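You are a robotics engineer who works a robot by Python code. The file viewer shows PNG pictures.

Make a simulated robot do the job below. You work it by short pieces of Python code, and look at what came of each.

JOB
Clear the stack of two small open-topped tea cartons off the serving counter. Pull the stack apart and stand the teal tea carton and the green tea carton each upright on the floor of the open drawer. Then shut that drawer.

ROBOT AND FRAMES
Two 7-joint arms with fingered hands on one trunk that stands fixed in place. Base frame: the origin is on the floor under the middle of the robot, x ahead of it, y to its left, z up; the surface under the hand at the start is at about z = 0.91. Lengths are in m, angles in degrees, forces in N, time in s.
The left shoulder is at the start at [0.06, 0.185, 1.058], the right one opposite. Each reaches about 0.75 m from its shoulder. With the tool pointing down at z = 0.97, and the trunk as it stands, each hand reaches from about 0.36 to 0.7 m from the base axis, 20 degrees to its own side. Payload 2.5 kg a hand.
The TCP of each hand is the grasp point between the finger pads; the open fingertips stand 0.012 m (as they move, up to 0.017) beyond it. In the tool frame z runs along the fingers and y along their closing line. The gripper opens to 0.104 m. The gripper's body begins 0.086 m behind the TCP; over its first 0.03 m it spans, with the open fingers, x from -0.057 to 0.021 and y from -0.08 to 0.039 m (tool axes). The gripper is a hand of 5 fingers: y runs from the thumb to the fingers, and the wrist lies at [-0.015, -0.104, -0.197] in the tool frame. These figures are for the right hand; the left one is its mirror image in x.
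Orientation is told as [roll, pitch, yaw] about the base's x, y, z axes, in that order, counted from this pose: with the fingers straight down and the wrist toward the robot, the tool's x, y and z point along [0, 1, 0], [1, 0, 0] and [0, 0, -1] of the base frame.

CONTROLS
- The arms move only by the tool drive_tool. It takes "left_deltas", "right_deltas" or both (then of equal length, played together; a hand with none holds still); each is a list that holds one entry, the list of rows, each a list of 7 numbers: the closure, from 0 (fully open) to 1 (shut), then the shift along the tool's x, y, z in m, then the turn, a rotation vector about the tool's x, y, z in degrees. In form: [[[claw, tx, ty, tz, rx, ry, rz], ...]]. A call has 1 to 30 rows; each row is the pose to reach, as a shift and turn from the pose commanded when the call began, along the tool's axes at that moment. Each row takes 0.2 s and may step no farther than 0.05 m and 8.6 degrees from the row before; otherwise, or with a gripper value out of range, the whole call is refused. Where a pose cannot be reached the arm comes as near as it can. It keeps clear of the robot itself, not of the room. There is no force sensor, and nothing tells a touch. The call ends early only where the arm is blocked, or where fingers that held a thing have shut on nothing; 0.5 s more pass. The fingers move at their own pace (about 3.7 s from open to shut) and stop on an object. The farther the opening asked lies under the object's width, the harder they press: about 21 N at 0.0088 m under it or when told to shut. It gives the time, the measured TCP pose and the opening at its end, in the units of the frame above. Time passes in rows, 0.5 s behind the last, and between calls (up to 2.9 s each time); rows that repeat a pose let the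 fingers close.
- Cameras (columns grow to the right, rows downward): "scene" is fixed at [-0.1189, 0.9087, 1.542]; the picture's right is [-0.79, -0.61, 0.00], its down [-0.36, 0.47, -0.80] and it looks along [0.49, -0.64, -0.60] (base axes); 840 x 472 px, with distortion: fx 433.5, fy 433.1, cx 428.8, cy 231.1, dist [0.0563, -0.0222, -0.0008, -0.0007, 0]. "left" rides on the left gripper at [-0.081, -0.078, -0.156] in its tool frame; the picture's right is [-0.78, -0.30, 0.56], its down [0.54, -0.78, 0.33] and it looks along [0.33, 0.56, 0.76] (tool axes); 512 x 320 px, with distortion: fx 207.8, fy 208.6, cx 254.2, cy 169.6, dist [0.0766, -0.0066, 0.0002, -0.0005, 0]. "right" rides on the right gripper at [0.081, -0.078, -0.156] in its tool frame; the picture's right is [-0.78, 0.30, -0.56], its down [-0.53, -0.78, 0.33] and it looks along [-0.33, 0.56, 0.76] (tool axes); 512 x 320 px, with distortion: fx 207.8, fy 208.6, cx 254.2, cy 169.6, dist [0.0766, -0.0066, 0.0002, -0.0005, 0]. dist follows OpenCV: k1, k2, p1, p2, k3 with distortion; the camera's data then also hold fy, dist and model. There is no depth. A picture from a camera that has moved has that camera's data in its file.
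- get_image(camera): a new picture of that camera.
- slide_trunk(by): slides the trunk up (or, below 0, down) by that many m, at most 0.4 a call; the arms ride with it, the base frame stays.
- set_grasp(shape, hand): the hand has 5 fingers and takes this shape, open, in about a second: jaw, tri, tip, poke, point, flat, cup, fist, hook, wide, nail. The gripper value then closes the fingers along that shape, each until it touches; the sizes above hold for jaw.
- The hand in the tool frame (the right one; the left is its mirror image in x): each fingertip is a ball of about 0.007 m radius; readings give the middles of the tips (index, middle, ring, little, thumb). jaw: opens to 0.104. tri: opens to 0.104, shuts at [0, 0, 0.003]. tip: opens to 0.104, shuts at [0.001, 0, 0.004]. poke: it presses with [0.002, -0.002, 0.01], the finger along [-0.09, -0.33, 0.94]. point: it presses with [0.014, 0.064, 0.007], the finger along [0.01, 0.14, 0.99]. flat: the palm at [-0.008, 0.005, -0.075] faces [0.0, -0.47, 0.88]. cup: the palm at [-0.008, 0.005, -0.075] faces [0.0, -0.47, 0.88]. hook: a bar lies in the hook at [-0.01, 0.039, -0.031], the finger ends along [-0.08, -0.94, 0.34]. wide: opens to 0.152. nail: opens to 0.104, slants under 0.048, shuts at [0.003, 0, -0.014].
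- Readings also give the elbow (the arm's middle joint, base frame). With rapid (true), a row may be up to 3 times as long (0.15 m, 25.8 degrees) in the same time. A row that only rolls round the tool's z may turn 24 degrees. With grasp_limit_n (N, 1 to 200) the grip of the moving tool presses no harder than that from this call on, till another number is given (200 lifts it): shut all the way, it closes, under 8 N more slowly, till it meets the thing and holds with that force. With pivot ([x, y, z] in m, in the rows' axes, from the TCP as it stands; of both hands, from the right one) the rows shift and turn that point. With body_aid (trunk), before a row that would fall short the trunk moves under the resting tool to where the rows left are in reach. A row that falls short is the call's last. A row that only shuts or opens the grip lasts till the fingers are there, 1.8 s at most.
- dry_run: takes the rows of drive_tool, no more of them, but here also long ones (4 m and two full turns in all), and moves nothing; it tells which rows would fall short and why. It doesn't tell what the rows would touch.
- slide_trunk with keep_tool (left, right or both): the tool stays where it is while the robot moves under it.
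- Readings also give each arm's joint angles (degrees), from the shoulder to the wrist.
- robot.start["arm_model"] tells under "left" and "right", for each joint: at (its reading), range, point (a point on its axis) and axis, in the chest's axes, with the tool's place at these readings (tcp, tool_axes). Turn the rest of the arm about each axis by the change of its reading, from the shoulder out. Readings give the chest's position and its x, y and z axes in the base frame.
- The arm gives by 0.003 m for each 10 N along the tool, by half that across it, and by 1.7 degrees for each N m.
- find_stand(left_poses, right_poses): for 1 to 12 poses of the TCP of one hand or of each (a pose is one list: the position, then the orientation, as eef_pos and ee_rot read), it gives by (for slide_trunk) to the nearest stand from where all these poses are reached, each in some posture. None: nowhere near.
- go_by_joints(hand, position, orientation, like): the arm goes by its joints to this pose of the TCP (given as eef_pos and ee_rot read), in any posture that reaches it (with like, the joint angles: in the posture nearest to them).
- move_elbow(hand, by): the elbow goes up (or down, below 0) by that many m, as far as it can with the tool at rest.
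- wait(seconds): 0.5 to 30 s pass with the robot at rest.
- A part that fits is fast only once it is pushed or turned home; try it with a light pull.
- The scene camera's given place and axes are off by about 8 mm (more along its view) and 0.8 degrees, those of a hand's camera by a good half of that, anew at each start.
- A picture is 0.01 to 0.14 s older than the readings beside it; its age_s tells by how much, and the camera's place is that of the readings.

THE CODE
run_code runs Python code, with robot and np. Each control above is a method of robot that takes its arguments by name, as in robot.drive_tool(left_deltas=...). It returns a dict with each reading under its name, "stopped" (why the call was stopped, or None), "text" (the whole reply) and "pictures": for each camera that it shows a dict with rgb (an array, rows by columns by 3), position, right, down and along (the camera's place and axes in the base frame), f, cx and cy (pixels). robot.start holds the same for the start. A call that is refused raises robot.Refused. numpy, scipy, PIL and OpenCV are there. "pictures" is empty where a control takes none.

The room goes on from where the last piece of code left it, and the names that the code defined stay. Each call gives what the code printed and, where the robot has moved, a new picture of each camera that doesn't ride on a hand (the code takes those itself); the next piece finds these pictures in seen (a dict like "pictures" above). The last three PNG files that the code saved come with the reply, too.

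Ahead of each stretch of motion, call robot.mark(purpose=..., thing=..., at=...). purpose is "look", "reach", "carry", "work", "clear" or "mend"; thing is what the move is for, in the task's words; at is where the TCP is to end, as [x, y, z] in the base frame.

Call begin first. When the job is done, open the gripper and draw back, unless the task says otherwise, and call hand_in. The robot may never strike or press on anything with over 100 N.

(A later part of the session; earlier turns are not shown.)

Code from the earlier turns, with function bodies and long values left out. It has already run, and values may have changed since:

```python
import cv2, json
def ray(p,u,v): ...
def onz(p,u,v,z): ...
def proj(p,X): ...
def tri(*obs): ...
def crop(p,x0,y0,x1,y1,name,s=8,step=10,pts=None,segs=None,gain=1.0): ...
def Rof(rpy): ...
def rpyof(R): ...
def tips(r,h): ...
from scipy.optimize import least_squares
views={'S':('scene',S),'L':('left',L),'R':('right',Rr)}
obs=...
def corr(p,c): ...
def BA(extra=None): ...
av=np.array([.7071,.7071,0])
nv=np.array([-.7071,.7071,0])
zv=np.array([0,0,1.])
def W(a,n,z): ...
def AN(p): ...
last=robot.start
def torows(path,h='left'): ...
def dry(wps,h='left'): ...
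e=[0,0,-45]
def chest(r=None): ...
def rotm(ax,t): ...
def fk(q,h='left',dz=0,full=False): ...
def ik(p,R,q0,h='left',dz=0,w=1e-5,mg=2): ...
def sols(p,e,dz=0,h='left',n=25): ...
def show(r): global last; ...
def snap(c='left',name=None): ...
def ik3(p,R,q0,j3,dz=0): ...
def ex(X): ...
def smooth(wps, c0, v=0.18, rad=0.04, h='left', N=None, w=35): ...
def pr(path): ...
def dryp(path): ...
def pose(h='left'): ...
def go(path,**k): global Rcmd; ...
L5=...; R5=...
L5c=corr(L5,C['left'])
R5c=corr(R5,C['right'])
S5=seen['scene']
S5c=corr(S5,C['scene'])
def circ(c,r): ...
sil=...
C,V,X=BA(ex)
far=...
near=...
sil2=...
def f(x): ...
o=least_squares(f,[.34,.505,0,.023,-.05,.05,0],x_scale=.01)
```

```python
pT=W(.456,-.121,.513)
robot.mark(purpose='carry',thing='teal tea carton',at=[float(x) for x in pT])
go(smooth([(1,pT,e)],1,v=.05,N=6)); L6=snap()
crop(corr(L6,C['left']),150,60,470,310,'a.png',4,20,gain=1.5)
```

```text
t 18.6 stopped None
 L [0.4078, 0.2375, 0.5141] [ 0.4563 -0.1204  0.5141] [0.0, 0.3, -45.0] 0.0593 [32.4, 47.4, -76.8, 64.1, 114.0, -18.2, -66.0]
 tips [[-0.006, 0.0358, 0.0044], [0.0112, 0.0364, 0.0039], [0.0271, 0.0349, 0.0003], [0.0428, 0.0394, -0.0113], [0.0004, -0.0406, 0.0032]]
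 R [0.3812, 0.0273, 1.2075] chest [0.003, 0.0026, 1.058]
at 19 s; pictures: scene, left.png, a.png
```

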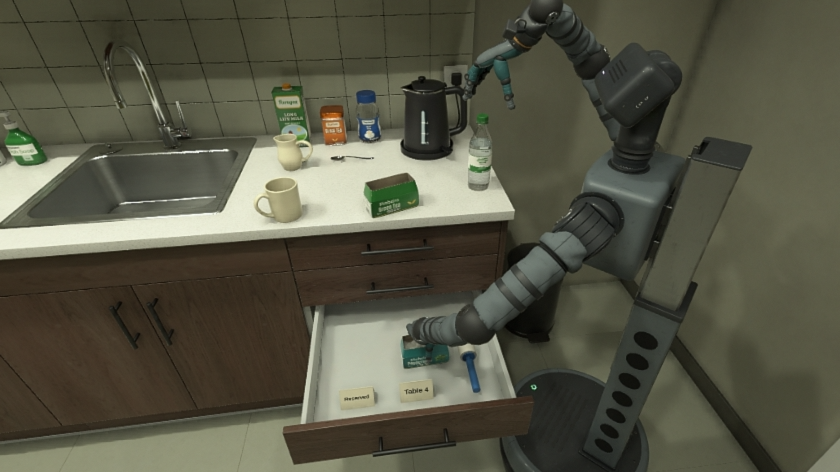

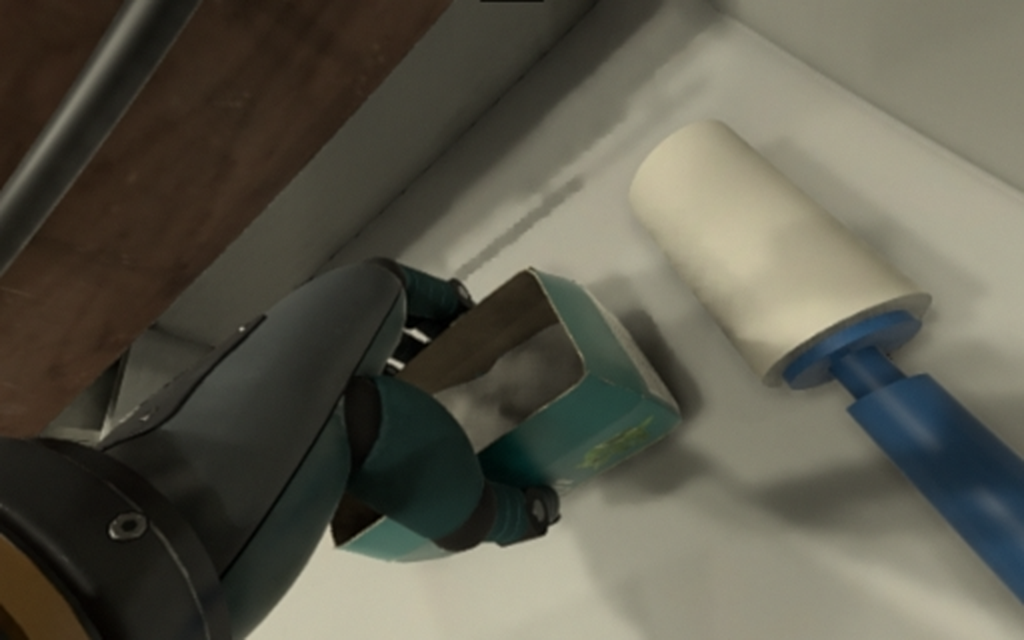

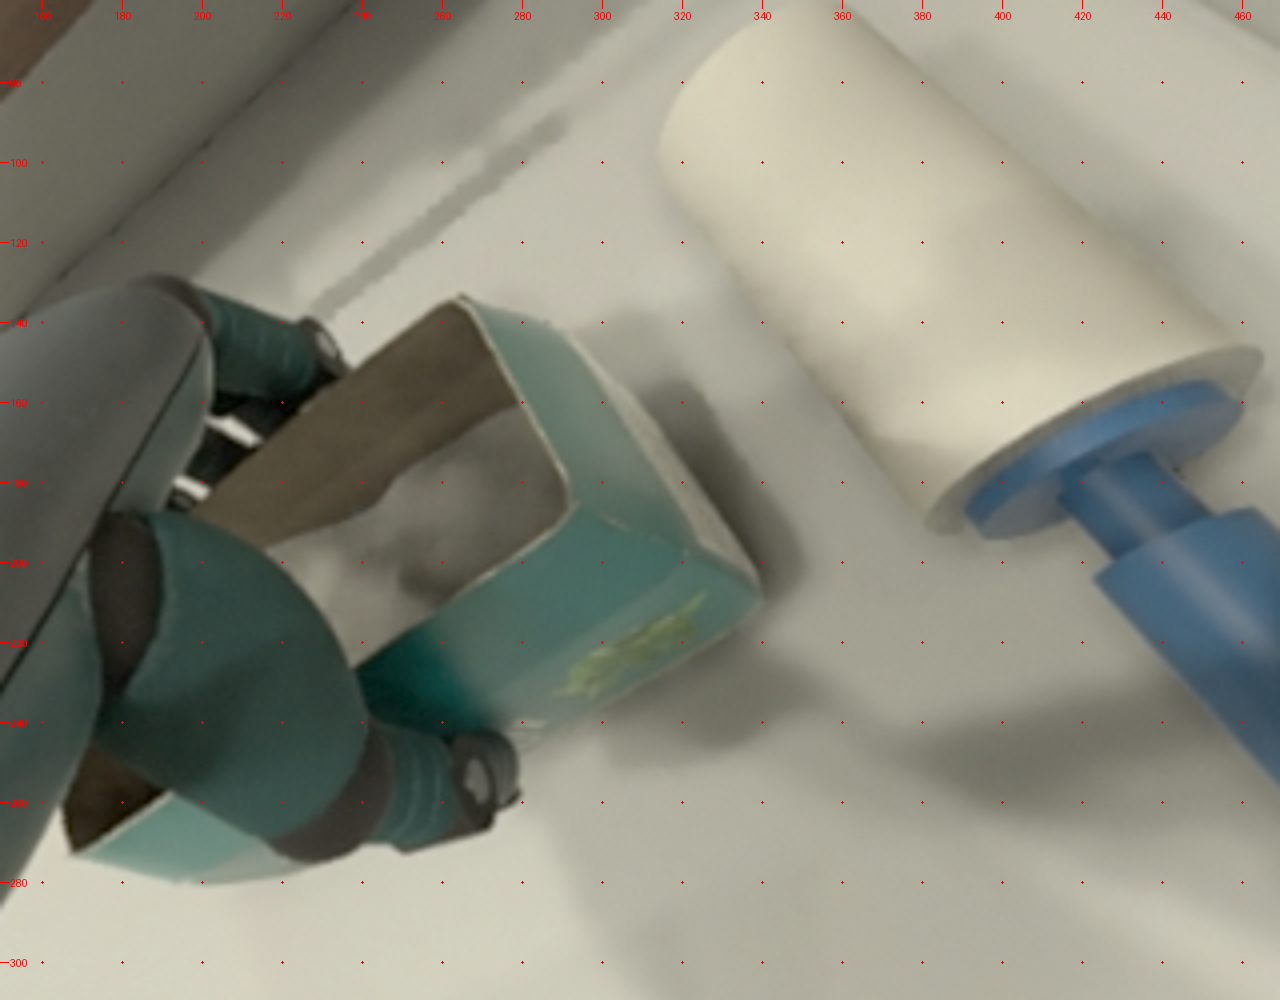

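```python
V['L6']=corr(L6,C['left'])
def ortho(p,z,a0,a1,n0,n1,res=.001):
    A,Nn=np.meshgrid(np.arange(a0,a1,res),np.arange(n0,n1,res))
    Q=A[...,None]*av+Nn[...,None]*nv+z*zv
    uv=proj(p,Q.reshape(-1,3)).reshape(A.shape+(2,)).astype(np.float32)
    return cv2.remap(p['rgb'].astype(np.float32).mean(2),uv[...,0],uv[...,1],cv2.INTER_LINEAR)
for z in [.46,.47,.48,.49]:
    o1=[];o2=[]
    for k in ['L5','L6']:
        g=ortho(V[k],z,.24,.285,-.2,-.11,.0002).mean(0);d=np.gradient(cv2.GaussianBlur(g[None],(0,0),4)[0]);o1.append(round(.24+.0002*d.argmax(),4))
        g=ortho(V[k],z,.42,.5,-.40,-.29,.0002).mean(1);d=np.gradient(cv2.GaussianBlur(g[None],(0,0),8)[0]);o2.append(round(-.40+.0002*d.argmin(),4))
    print(z,o1,o2)
for k,uvs in [('L5',[(384,197),(458,162)]),('L6',[(380.5,191),(465.3,148.5)])]:
    for z in [.49,.5,.51]:
        q=[AN(onz(V[k],*uv,z)) for uv in uvs];print(k,z,q,q[0][0]-q[1][0])
g5=cv2.cvtColor(L5['rgb'],cv2.COLOR_RGB2GRAY);g6=cv2.cvtColor(L6['rgb'],cv2.COLOR_RGB2GRAY)
pts=np.float32([[264,134],[293,186],[170,272],[305,222],[270,254]])[:,None]
print(cv2.calcOpticalFlowPyrLK(g5,g6,pts,None,winSize=(13,13),maxLevel=0)[0]-pts)
crop(corr(seen['scene'],C['scene']),390,320,460,375,'a.png',14,gain=1.3)
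```

```text
0.46 [np.float64(0.2564), np.float64(0.2562)] [np.float64(-0.4), np.float64(-0.4)]
0.47 [np.float64(0.2616), np.float64(0.262)] [np.float64(-0.3988), np.float64(-0.3988)]
0.48 [np.float64(0.2666), np.float64(0.2676)] [np.float64(-0.3854), np.float64(-0.3834)]
0.49 [np.float64(0.2718), np.float64(0.2732)] [np.float64(-0.3698), np.float64(-0.3656)]
L5 0.49 [array([ 0.3622, -0.0926,  0.49  ]), array([ 0.3089, -0.0931,  0.49  ])] 0.053272611322404684
L5 0.5 [array([ 0.3629, -0.0903,  0.5   ]), array([ 0.3122, -0.0907,  0.5   ])] 0.05069221556926129
L5 0.51 [array([ 0.3636, -0.088 ,  0.51  ]), array([ 0.3155, -0.0883,  0.51  ])] 0.048111819816117896
L6 0.49 [array([ 0.3631, -0.0906,  0.49  ]), array([ 0.3087, -0.0917,  0.49  ])] 0.05435778876861014
L6 0.5 [array([ 0.3638, -0.0879,  0.5   ]), array([ 0.3124, -0.089 ,  0.5   ])] 0.05136371325860167
L6 0.51 [array([ 0.3645, -0.0853,  0.51  ]), array([ 0.3161, -0.0863,  0.51  ])] 0.04836963774859321
[[[ 0.3632  0.4225]]

 [[-0.3774  0.3269]]

 [[-1.0542 -0.9778]]

 [[-7.9915  9.6186]]

 [[-0.5579  0.853 ]]]
at 19 s; pictures: a.png
```

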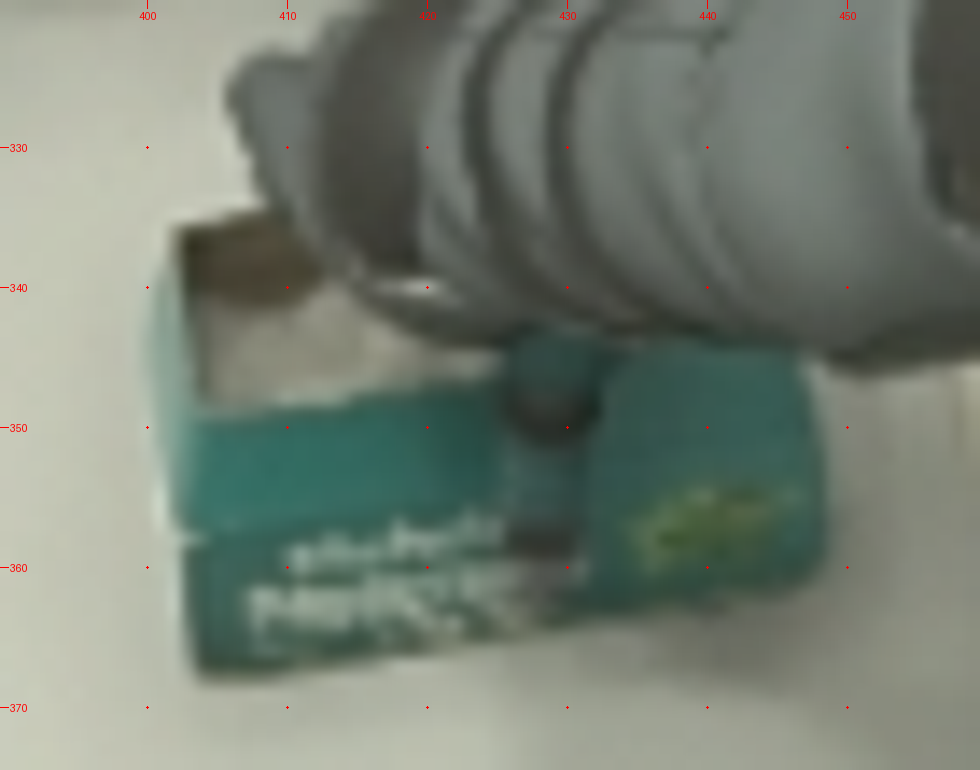

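```python
p,_=pose()
robot.mark(purpose='carry',thing='teal tea carton',at=[float(x) for x in p-.0035*zv])
go([(1,p-.002*zv,Rof(e)),(1,p-.0035*zv,Rof(e))]); L7=snap()
g7=cv2.cvtColor(L7['rgb'],cv2.COLOR_RGB2GRAY)
pts=np.float32([[264,134],[293,186],[170,272],[338,209],[270,254],[460,150]])[:,None]
print((cv2.calcOpticalFlowPyrLK(g6,g7,pts,None,winSize=(13,13),maxLevel=0)[0]-pts)[:,0])
crop(corr(L7,C['left']),150,60,470,310,'a.png',4,20,gain=1.5)
```

```text
t 19.2 stopped None
 L [0.4083, 0.2375, 0.5113] [ 0.4566 -0.1208  0.5113] [0.1, 0.3, -45.0] 0.0592 [31.9, 46.9, -76.2, 63.4, 114.3, -18.2, -66.9]
 tips [[-0.006, 0.0358, 0.0044], [0.0112, 0.0364, 0.0039], [0.0271, 0.0349, 0.0003], [0.0428, 0.0394, -0.0113], [0.0017, -0.04, 0.0027]]
 R [0.3809, 0.0272, 1.2076] chest [0.0026, 0.0024, 1.058]
[[ 1.427  -0.3598]
 [ 0.9134 -0.7302]
 [-1.5459 -0.9678]
 [-0.8626 -0.0361]
 [-0.3103  0.2914]
 [-0.6789 -1.6112]]
at 19 s; pictures: scene, left.png, a.png
```

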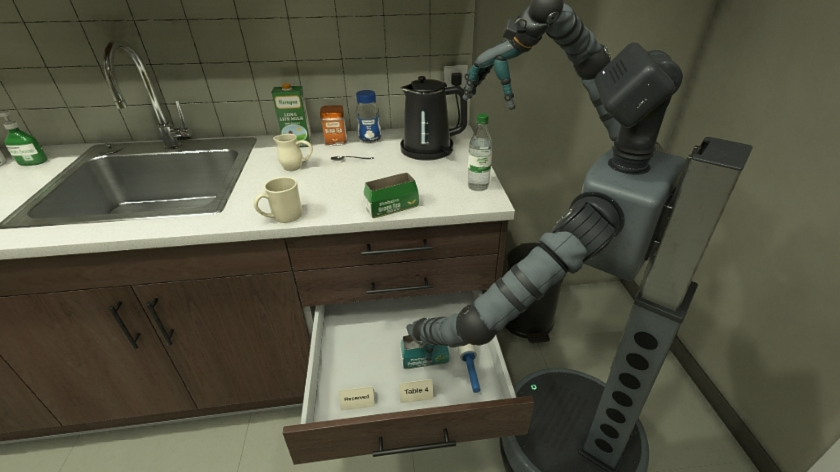

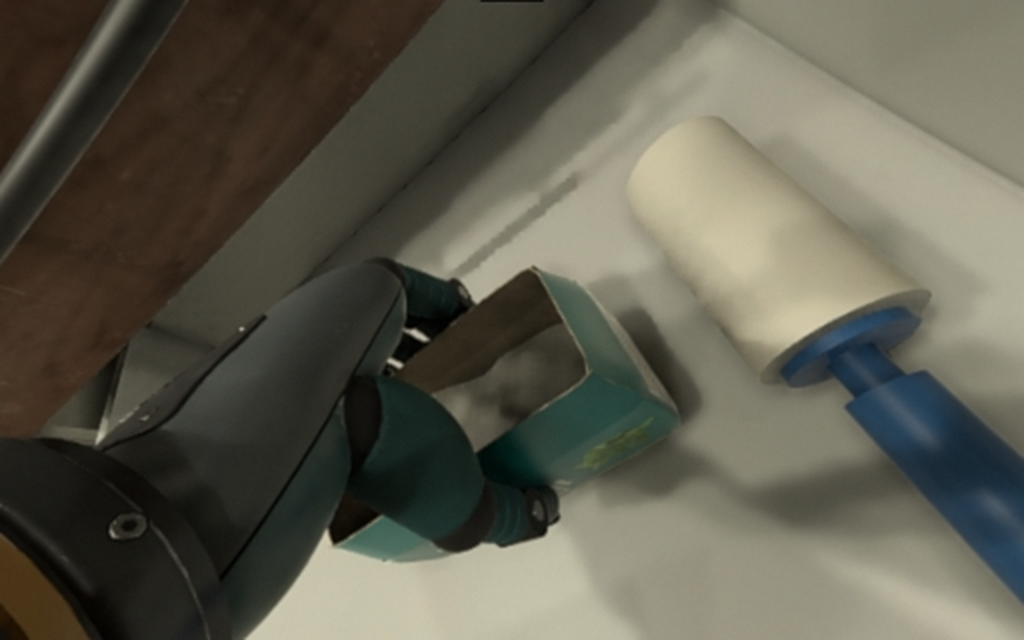

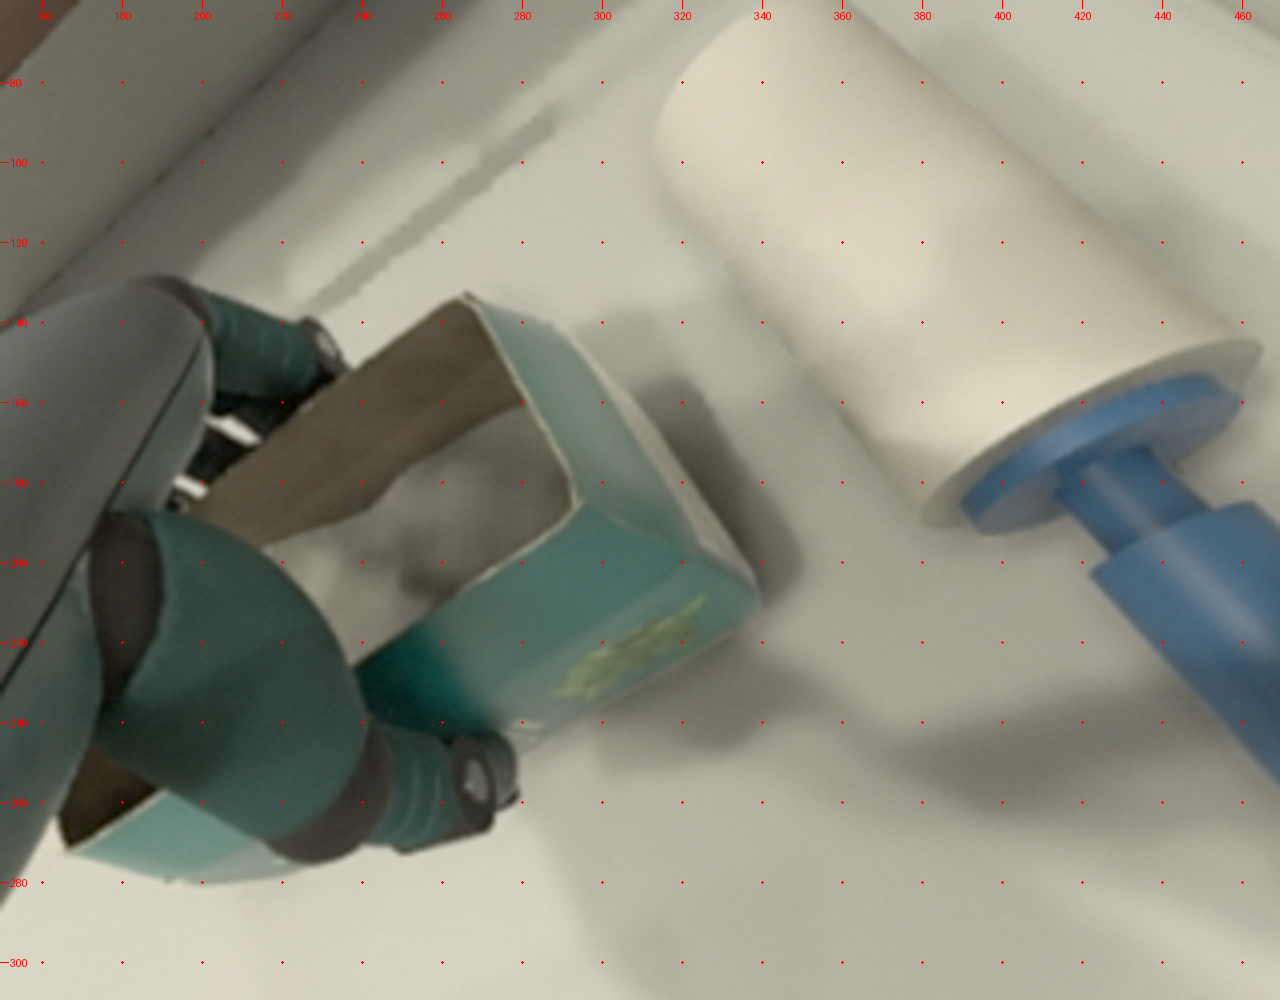

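```python
gc=np.mean([X[k] for k in ['gTFL','gTFR','gTBL','gTBR']],0)
eg=[0,0,-27]
Rg=Rof(eg)
gG=np.array([gc[0],gc[1],.943])-.004*Rg[:,0]+.001*Rg[:,1];print(gG,AN(gG))
p,_=pose()
robot.mark(purpose='clear',thing='teal tea carton',at=[float(x) for x in p+.1*zv])
path=[(.1,p,Rof(e))]+[(.1,p+d*zv,Rof(e)) for d in [.005,.02,.045,.075,.1]]
go(path); L8=snap()
```

```text
[0.5795 0.1624 0.943 ] [ 0.5246 -0.2949  0.943 ]
t 22.3 stopped None
 L [0.4068, 0.2362, 0.6129] [ 0.4547 -0.1206  0.6129] [0.0, 0.3, -45.0] 0.0921 [54.0, 63.3, -97.1, 90.6, 90.0, -16.3, -27.1]
 tips [[-0.0065, 0.053, 0.0035], [0.0111, 0.0532, 0.0042], [0.0281, 0.0535, 0.0014], [0.0427, 0.0529, -0.017], [-0.0005, -0.0551, 0.0031]]
 R [0.3811, 0.0274, 1.2074] chest [0.0028, 0.0027, 1.0577]
at 22 s; pictures: scene, left.png
```

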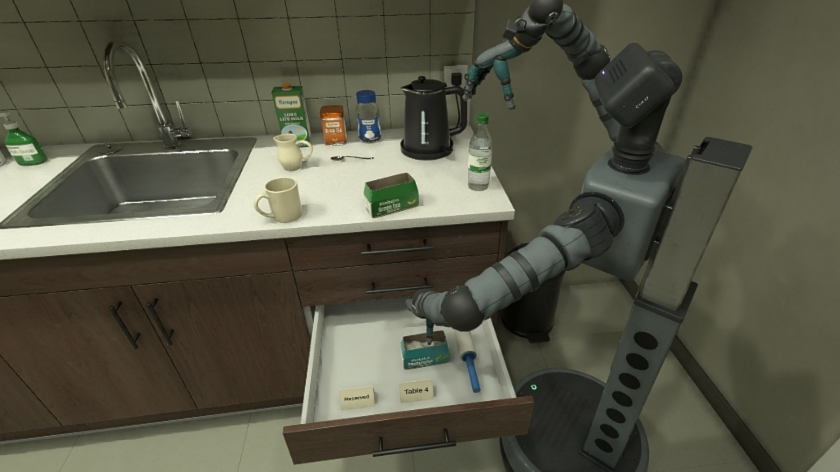

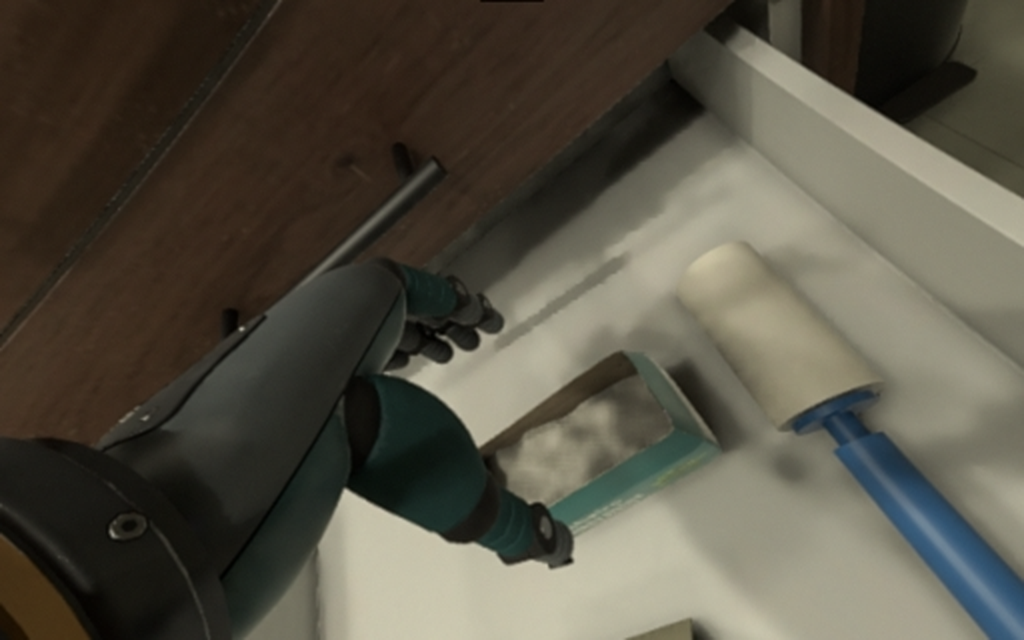

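```python
path=smooth([(.1,W(.46,-.11,.68),e),(0,W(.49,-.11,1.03),[0,0,-35],.09),(0,gG+.09*zv,eg,.025),(.1,gG,eg)],.1,v=.17)
pr(path)
t=robot.dry_run(left_deltas=[torows(path)])['text'];print(t)
if t.startswith('every row'):
    robot.mark(purpose='reach',thing='green tea carton',at=[float(x) for x in gG])
    go(path); L9=snap(); R9=snap('right')
    crop(corr(L9,C['left']),150,110,360,310,'left.png',5,pts=np.vstack([tips(last,'left')]+[X[k] for k in X if k[0]=='g']),gain=1.5)
```

```text
0.1 [ 0.4554 -0.1192  0.6219] [  0.   0. -45.]
   0.1 [ 0.4571 -0.1157  0.6438] [  0.   0. -45.]
   0.1 [ 0.4597 -0.1118  0.6761] [  0.    0.  -44.8]
   0.09 [ 0.4624 -0.1101  0.7086] [  0.    0.  -44.2]
   0.08 [ 0.4652 -0.11    0.7411] [  0.    0.  -43.3]
   0.07 [ 0.468  -0.11    0.7736] [  0.    0.  -42.3]
   0.06 [ 0.4708 -0.11    0.8062] [  0.    0.  -41.4]
   0.05 [ 0.4736 -0.11    0.8387] [  0.    0.  -40.5]
   0.05 [ 0.4764 -0.11    0.8713] [  0.    0.  -39.5]
   0.04 [ 0.4792 -0.11    0.9038] [  0.    0.  -38.6]
   0.03 [ 0.482  -0.11    0.9363] [  0.    0.  -37.7]
   0.02 [ 0.4852 -0.1128  0.9686] [  0.    0.  -36.6]
   0.01 [ 0.49   -0.1246  0.9984] [  0.    0.  -35.3]
   0.0 [ 0.4962 -0.148   1.0199] [  0.    0.  -33.7]
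   0.0 [ 0.5027 -0.1783  1.0297] [  0.    0.  -32.1]
   0.0 [ 0.5088 -0.2103  1.0316] [  0.    0.  -30.7]
   0.0 [ 0.5148 -0.2424  1.0321] [  0.    0.  -29.3]
   0.0 [ 0.5208 -0.2744  1.0325] [  0.    0.  -27.9]
   0.02 [ 0.5246 -0.2948  1.0116] [  0.   0. -27.]
   0.06 [ 0.5246 -0.2949  0.9822] [  0.   0. -27.]
   0.08 [ 0.5246 -0.2949  0.961 ] [  0.   0. -27.]
   0.09 [ 0.5246 -0.2949  0.9479] [  0.   0. -27.]
   0.1 [ 0.5246 -0.2949  0.943 ] [  0.   0. -27.]
every row is in reach
left fingertips at the last pose, as now bent (base frame): [[0.625, 0.134, 0.936], [0.633, 0.149, 0.936], [0.642, 0.163, 0.939], [0.648, 0.177, 0.957], [0.532, 0.188, 0.937]]
t 27.4 stopped None
 L [0.581, 0.163, 0.9403] [ 0.5261 -0.2956  0.9403] [0.0, 0.0, -26.8] 0.0958 [94.6, 40.8, -79.5, 75.2, 84.6, -67.2, 8.3]
 tips [[-0.0061, 0.0536, 0.0046], [0.0111, 0.0532, 0.0042], [0.0281, 0.0535, 0.0014], [0.0428, 0.0518, -0.0174], [-0.0005, -0.0551, 0.0031]]
 R [0.3806, 0.0283, 1.2078] chest [0.0023, 0.0007, 1.0568]
at 27 s; pictures: scene, right.png, left.png
```

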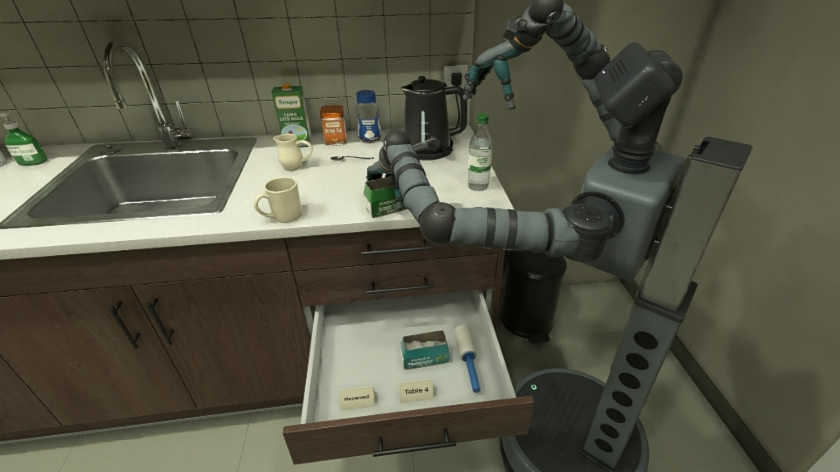

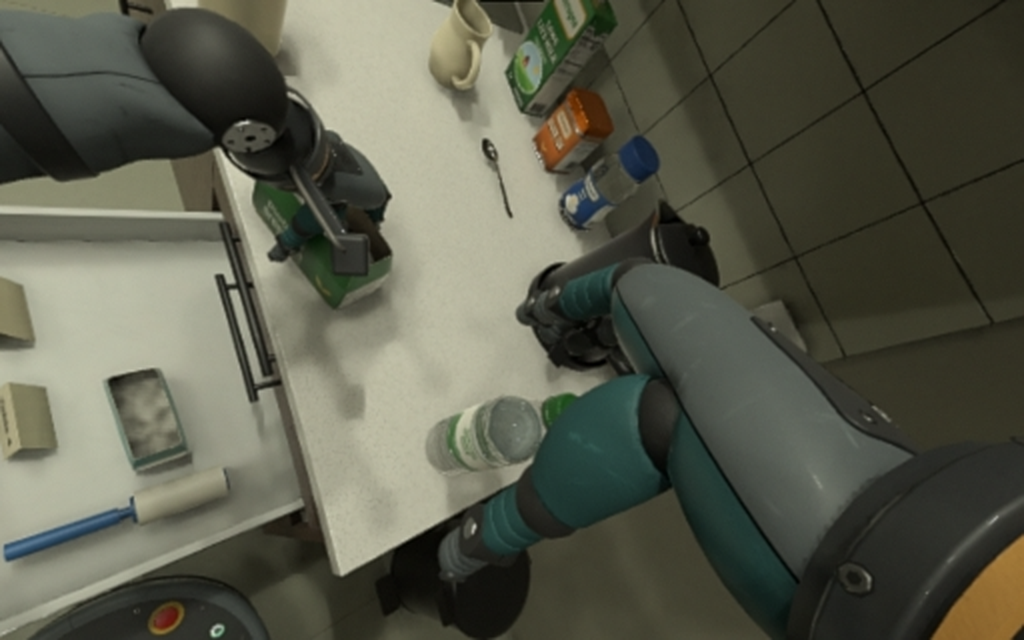

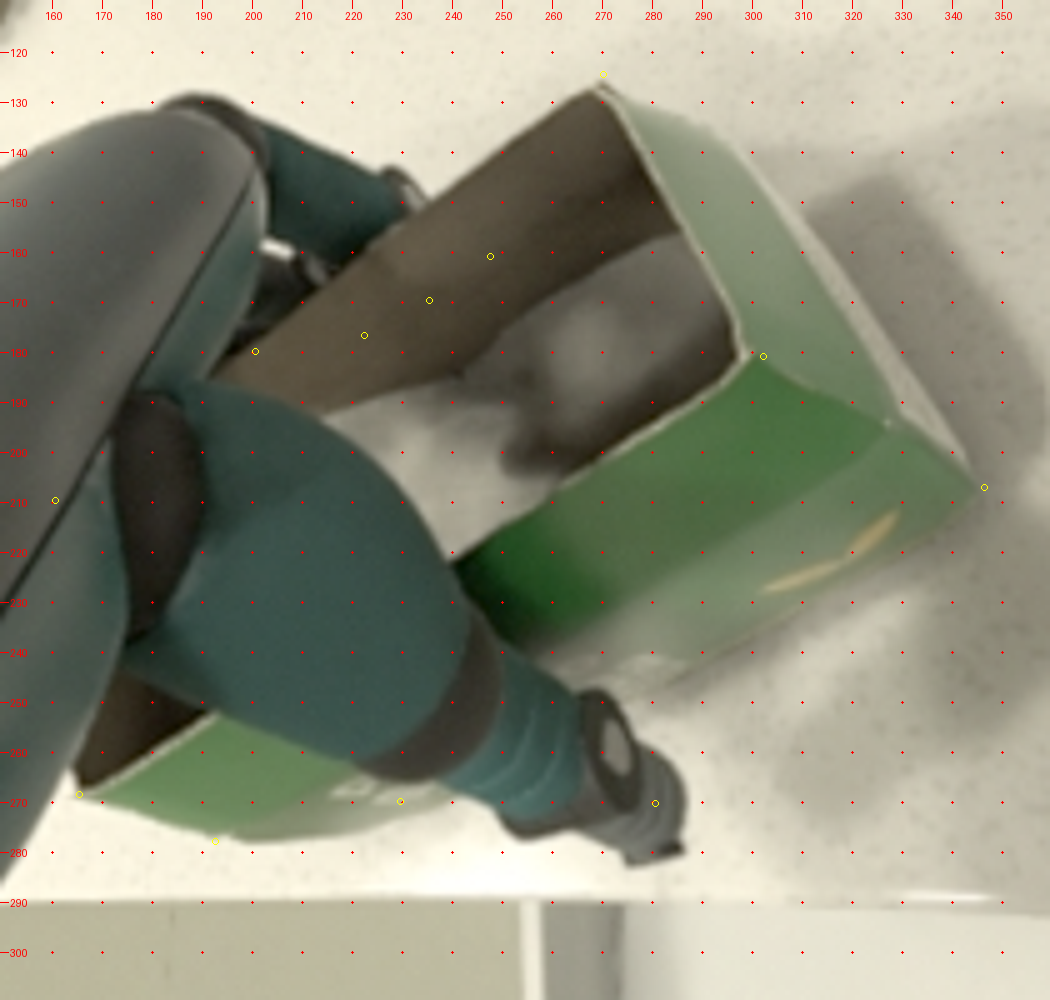

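```python
robot.mark(purpose='reach',thing='green tea carton',at=[float(x) for x in last['left_eef_pos']])
r=robot.drive_tool(left_deltas=[[[1,0,0,0,0,0,0]]],grasp_limit_n=8); show(r)
gGm=pose();L10=robot.get_image(camera='left')['pictures']['left']
pG=W(.622,-.121,.508)
if .055<last['left_gripper_width']<.066:
    robot.mark(purpose='carry',thing='green tea carton',at=[float(x) for x in pG])
    go(smooth([(1,gGm[0]+.022*zv,eg,.015),(1,gGm[0]+.036*zv+.015*nv,eg)],1,v=.08,N=5))
L11=snap()
crop(corr(L11,C['left']),150,110,360,310,'left.png',5,pts=tips(last,'left'),gain=1.5)
for dz in [-.13,-.15]:
    q=np.array([60,55,-85,80,100,-30,-25.])
    for p,ee in [(W(.6,-.11,.8),e),(W(.622,-.11,.65),e),(pG,[0,0,-46]),(W(.6,-.11,.63),e),(W(.5,.1,.64),[0,-30,-45]),(W(.45,.165,.61),[0,-42,-45]),(W(.45,.16,.55),[0,-45,-45]),(W(.45,0,.55),[0,-52,-45]),(W(.45,-.13,.55),[0,-58,-45]),(W(.45,-.265,.55),[0,-60,-45])]:
        q,er=ik(p,Rof(ee),q,dz=dz);print(dz,AN(p),ee,q.round(0),round(er,4))
print(Rof([0,-60,-45])[:,2])
```

```text
t 28.1 stopped None
 L [0.5797, 0.1633, 0.9407] [ 0.5254 -0.2944  0.9407] [0.0, 0.1, -26.7] 0.0908 [94.5, 40.9, -79.6, 75.5, 84.5, -67.1, 8.5]
 tips [[-0.0062, 0.0509, 0.0045], [0.0106, 0.0506, 0.0043], [0.0265, 0.0483, 0.0015], [0.0431, 0.0488, -0.0151], [0.0002, -0.0477, 0.0039]]
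 R [0.3816, 0.0279, 1.207] chest [0.0027, 0.0007, 1.0567]
-0.13 [ 0.6  -0.11  0.8 ] [0, 0, -45] [ 90.  65. -73.  68. 108. -78. -42.] 0.0
-0.13 [ 0.622 -0.11   0.65 ] [0, 0, -45] [ 70.  60. -74.  57. 114. -61. -59.] 0.0
-0.13 [ 0.622 -0.121  0.508] [0, 0, -46] [ 59.  33. -67.   9. 122. -61. -92.] 0.0003
-0.13 [ 0.6  -0.11  0.63] [0, 0, -45] [ 63.  63. -71.  65. 111. -56. -55.] 0.0
-0.13 [0.5  0.1  0.64] [0, -30, -45] [-27.  43.  52.  79. 114. -91. -86.] 0.0
-0.13 [0.45  0.165 0.61 ] [0, -42, -45] [ -30.   38.   58.   60.  121. -107. -104.] 0.0
-0.13 [0.45 0.16 0.55] [0, -45, -45] [ -17.   42.   48.   34.  115. -112. -122.] 0.0
-0.13 [0.45 0.   0.55] [0, -52, -45] [ -12.   22.   42.   64.  114.  -94. -108.] 0.0
-0.13 [ 0.45 -0.13  0.55] [0, -58, -45] [  -0.   12.   33.   65.  108.  -84. -109.] 0.0
-0.13 [ 0.45  -0.265  0.55 ] [0, -60, -45] [  15.    3.   25.   53.  101.  -73. -116.] 0.0
-0.15 [ 0.6  -0.11  0.8 ] [0, 0, -45] [ 93.  64. -73.  66. 108. -81. -41.] 0.0
-0.15 [ 0.622 -0.11   0.65 ] [0, 0, -45] [ 73.  61. -75.  58. 113. -63. -57.] 0.0
-0.15 [ 0.622 -0.121  0.508] [0, 0, -46] [ 58.  43. -69.  28. 120. -57. -82.] 0.0
-0.15 [ 0.6  -0.11  0.63] [0, 0, -45] [ 66.  64. -71.  67. 111. -58. -53.] 0.0
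-0.15 [0.5  0.1  0.64] [0, -30, -45] [-23.  42.  56.  81. 111. -95. -81.] 0.0
-0.15 [0.45  0.165 0.61 ] [0, -42, -45] [ -28.   36.   64.   64.  118. -109.  -98.] 0.0
-0.15 [0.45 0.16 0.55] [0, -45, -45] [ -19.   38.   56.   44.  112. -112. -114.] 0.0
-0.15 [0.45 0.   0.55] [0, -52, -45] [ -11.   20.   47.   71.  110.  -96. -102.] 0.0
-0.15 [ 0.45 -0.13  0.55] [0, -58, -45] [  -0.    9.   37.   72.  104.  -85. -103.] 0.0
-0.15 [ 0.45  -0.265  0.55 ] [0, -60, -45] [  14.    1.   28.   61.   96.  -74. -109.] 0.0
[ 0.6124 -0.6124 -0.5   ]
at 28 s; pictures: scene, left.png
```

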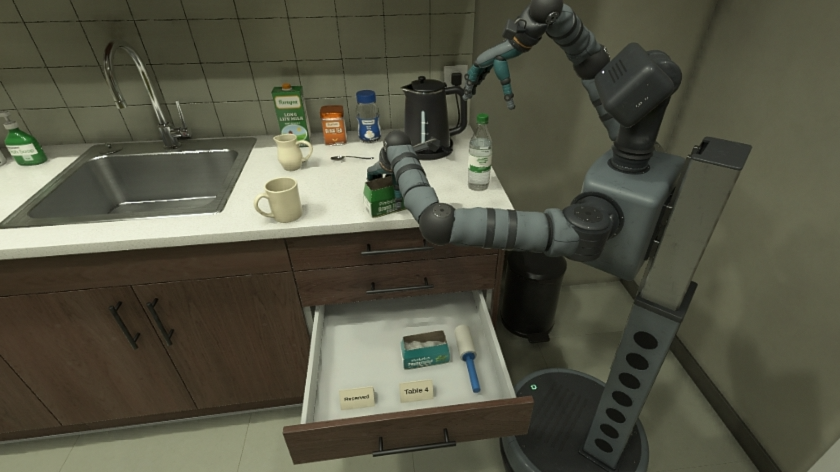

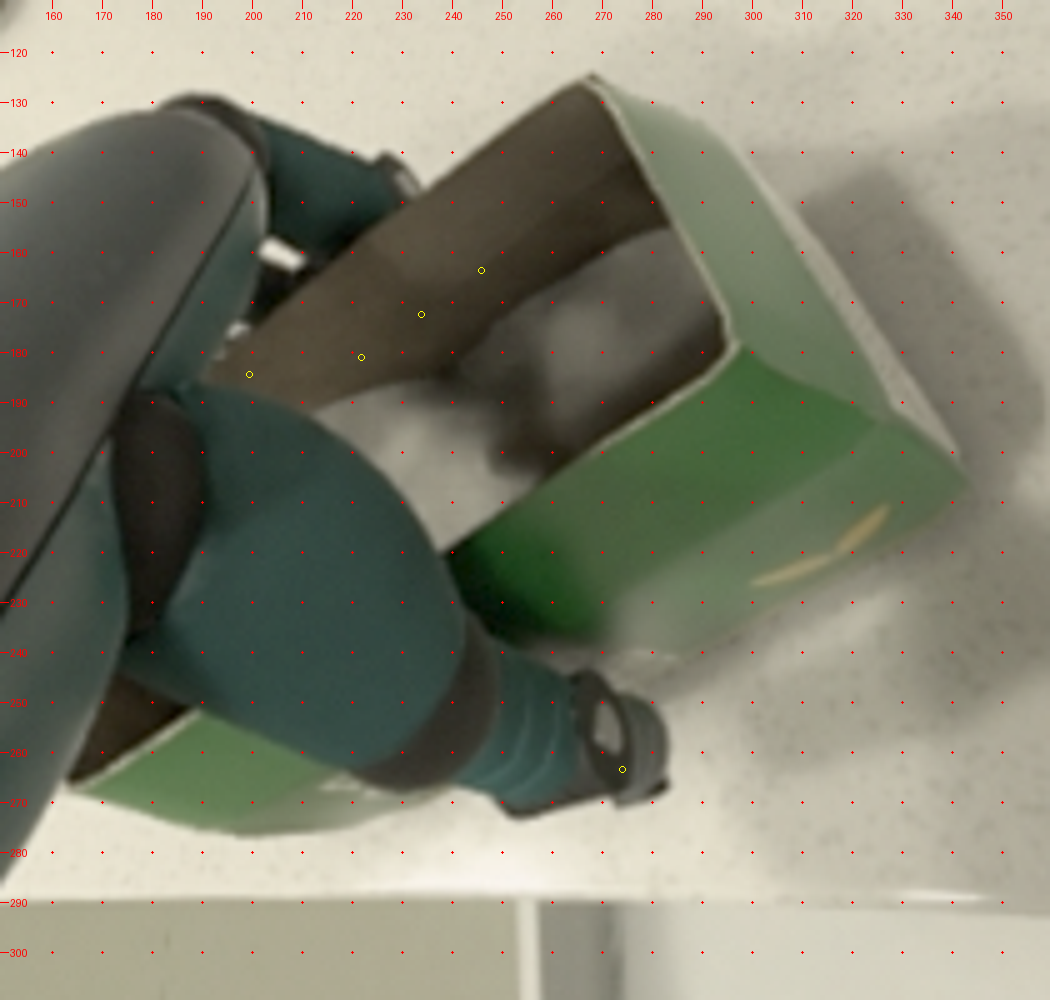

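```python
r=robot.get_image(camera='left');print(r['text'])
crop(corr(r['pictures']['left'],C['left']),150,110,360,310,'left.png',5,gain=1.5)
```

```text
taken
at 28 s; pictures: left.png
```

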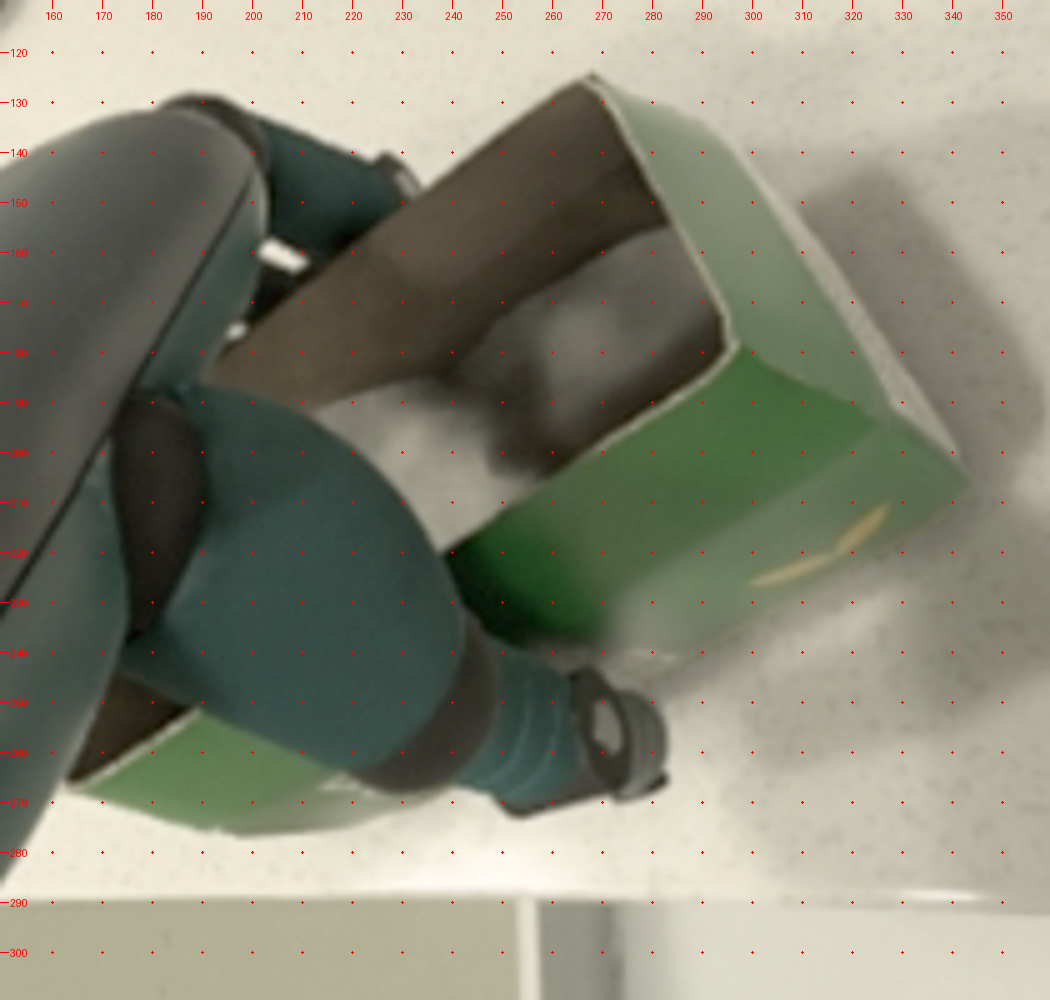

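```python
r=robot.wait(seconds=1.3); show(r)
gGm=pose();L10=robot.get_image(camera='left')['pictures']['left']
if .055<last['left_gripper_width']<.066:
    robot.mark(purpose='carry',thing='green tea carton',at=[float(x) for x in pG])
    go(smooth([(1,gGm[0]+.022*zv,eg,.015),(1,gGm[0]+.036*zv+.015*nv,eg)],1,v=.08,N=5))
L11=snap()
crop(corr(L10,C['left']),150,110,360,310,'a.png',5,gain=1.5)
crop(corr(L11,C['left']),150,110,360,310,'left.png',5,pts=tips(last,'left'),gain=1.5)
```

```text
t 29.7 stopped None
 L [0.5795, 0.1635, 0.9405] [ 0.5254 -0.2942  0.9405] [0.0, 0.2, -26.7] 0.0788 [94.5, 41.0, -79.6, 75.6, 84.5, -67.2, 8.5]
 tips [[-0.0061, 0.0453, 0.0049], [0.0102, 0.0447, 0.0032], [0.0267, 0.0438, 0.0], [0.043, 0.0467, -0.0138], [-0.0018, -0.0406, 0.0039]]
 R [0.3812, 0.0281, 1.2073] chest [0.004, 0.0017, 1.0591]
at 30 s; pictures: scene, a.png, left.png
```

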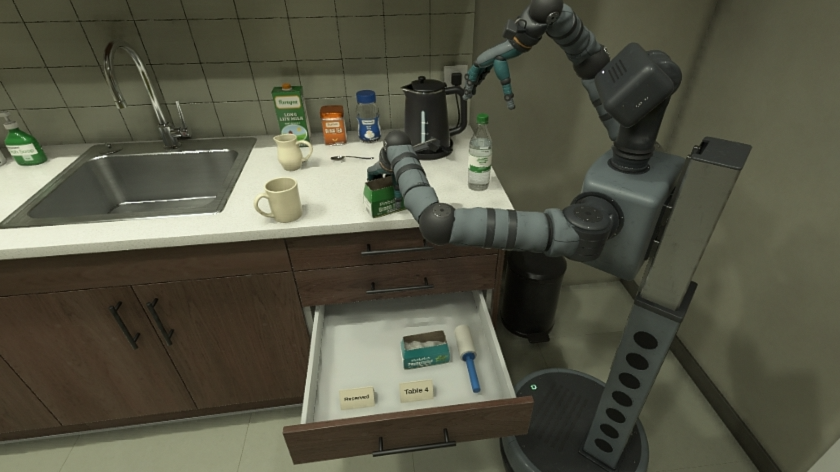

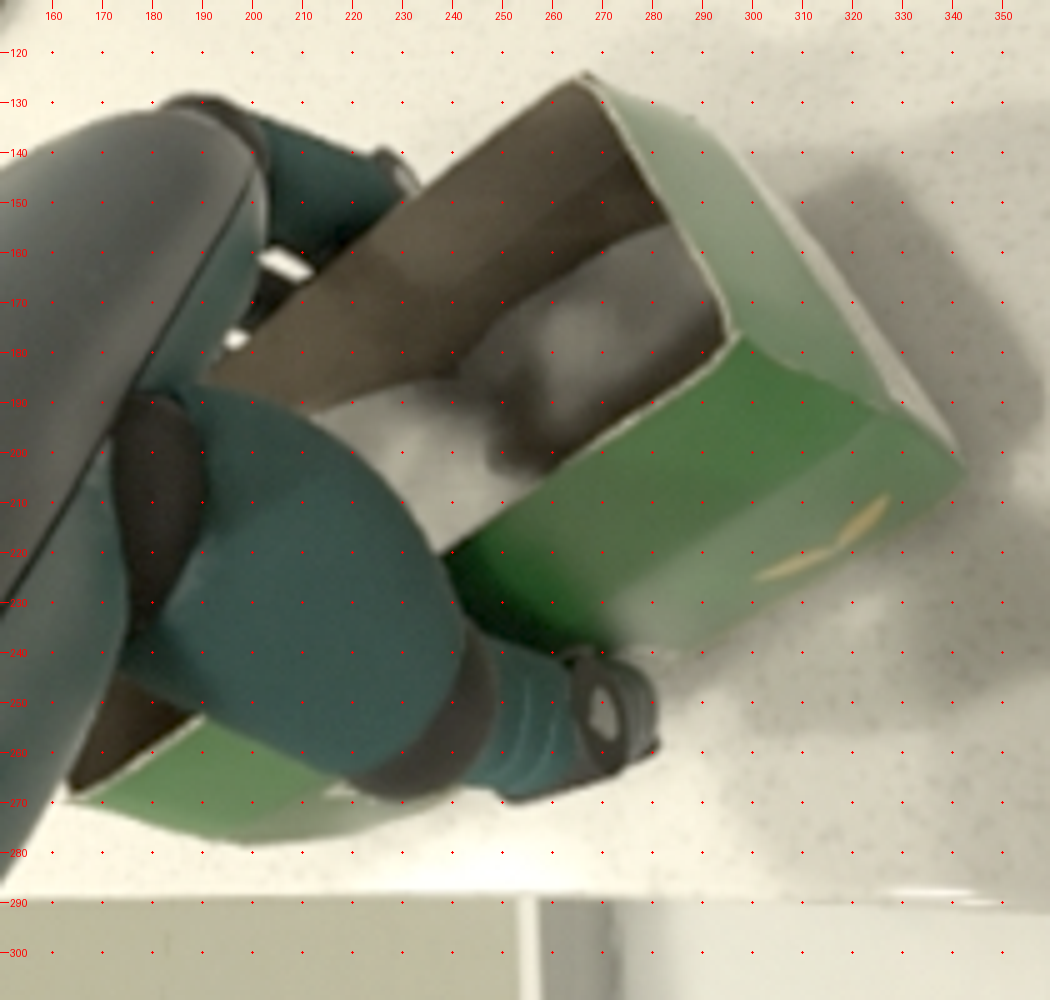

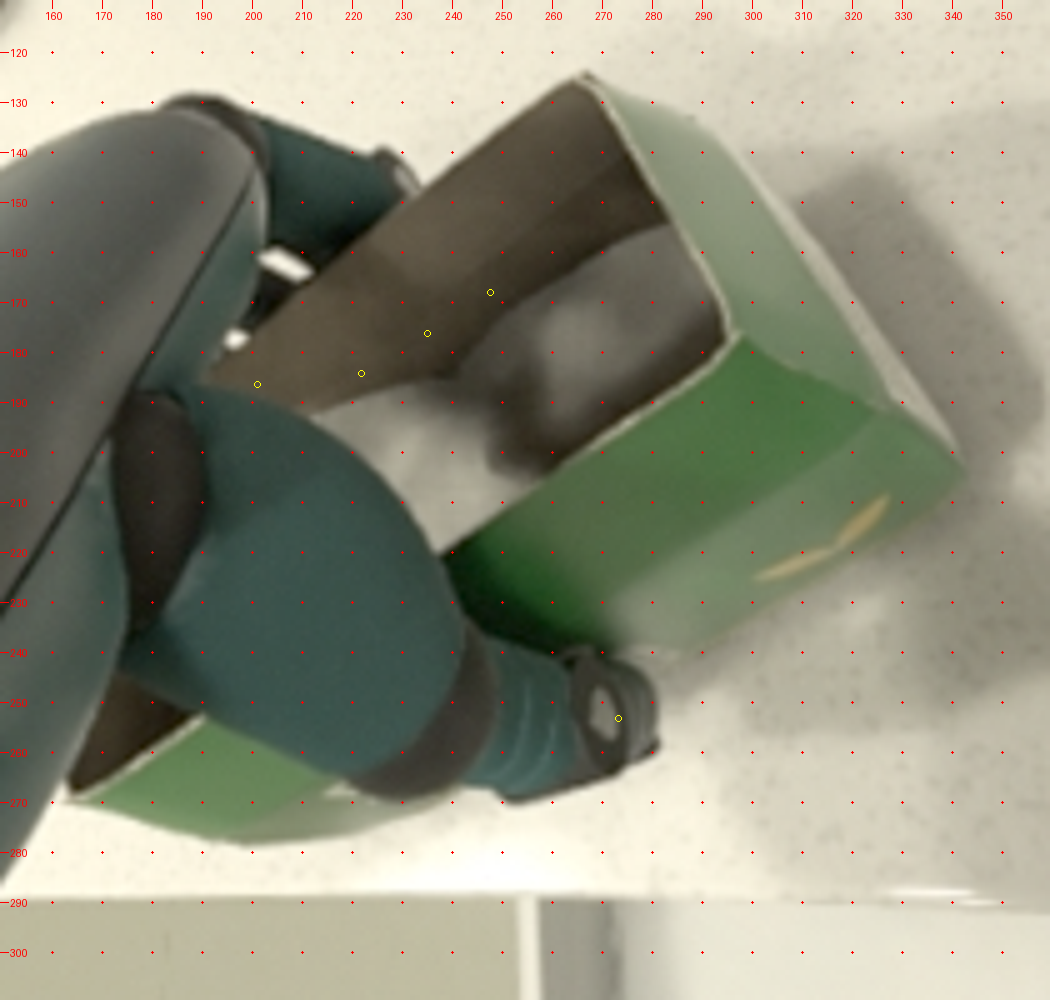

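```python
r=robot.drive_tool(left_deltas=[[[1,0,0,0,0,0,0]]*6]); show(r)
L10=robot.get_image(camera='left')['pictures']['left']
crop(corr(L10,C['left']),150,110,360,310,'left.png',5,pts=tips(last,'left'),gain=1.5)
Sx=robot.get_image(camera='scene')['pictures']['scene']
crop(corr(Sx,C['scene']),350,140,430,225,'a.png',12,pts=tips(last,'left'),gain=1.7)
```

```text
t 31.9 stopped None
 L [0.5807, 0.1639, 0.9395] [ 0.5265 -0.2947  0.9395] [0.0, 0.2, -26.7] 0.0625 [94.5, 41.1, -79.6, 75.6, 84.6, -67.2, 8.4]
 tips [[-0.0065, 0.0391, 0.0042], [0.0109, 0.0386, 0.0041], [0.0276, 0.0362, 0.0], [0.0433, 0.0446, -0.0127], [-0.0022, -0.0379, 0.0036]]
 R [0.3814, 0.0281, 1.2073] chest [0.0044, 0.0017, 1.0591]
at 32 s; pictures: scene, left.png, a.png
```

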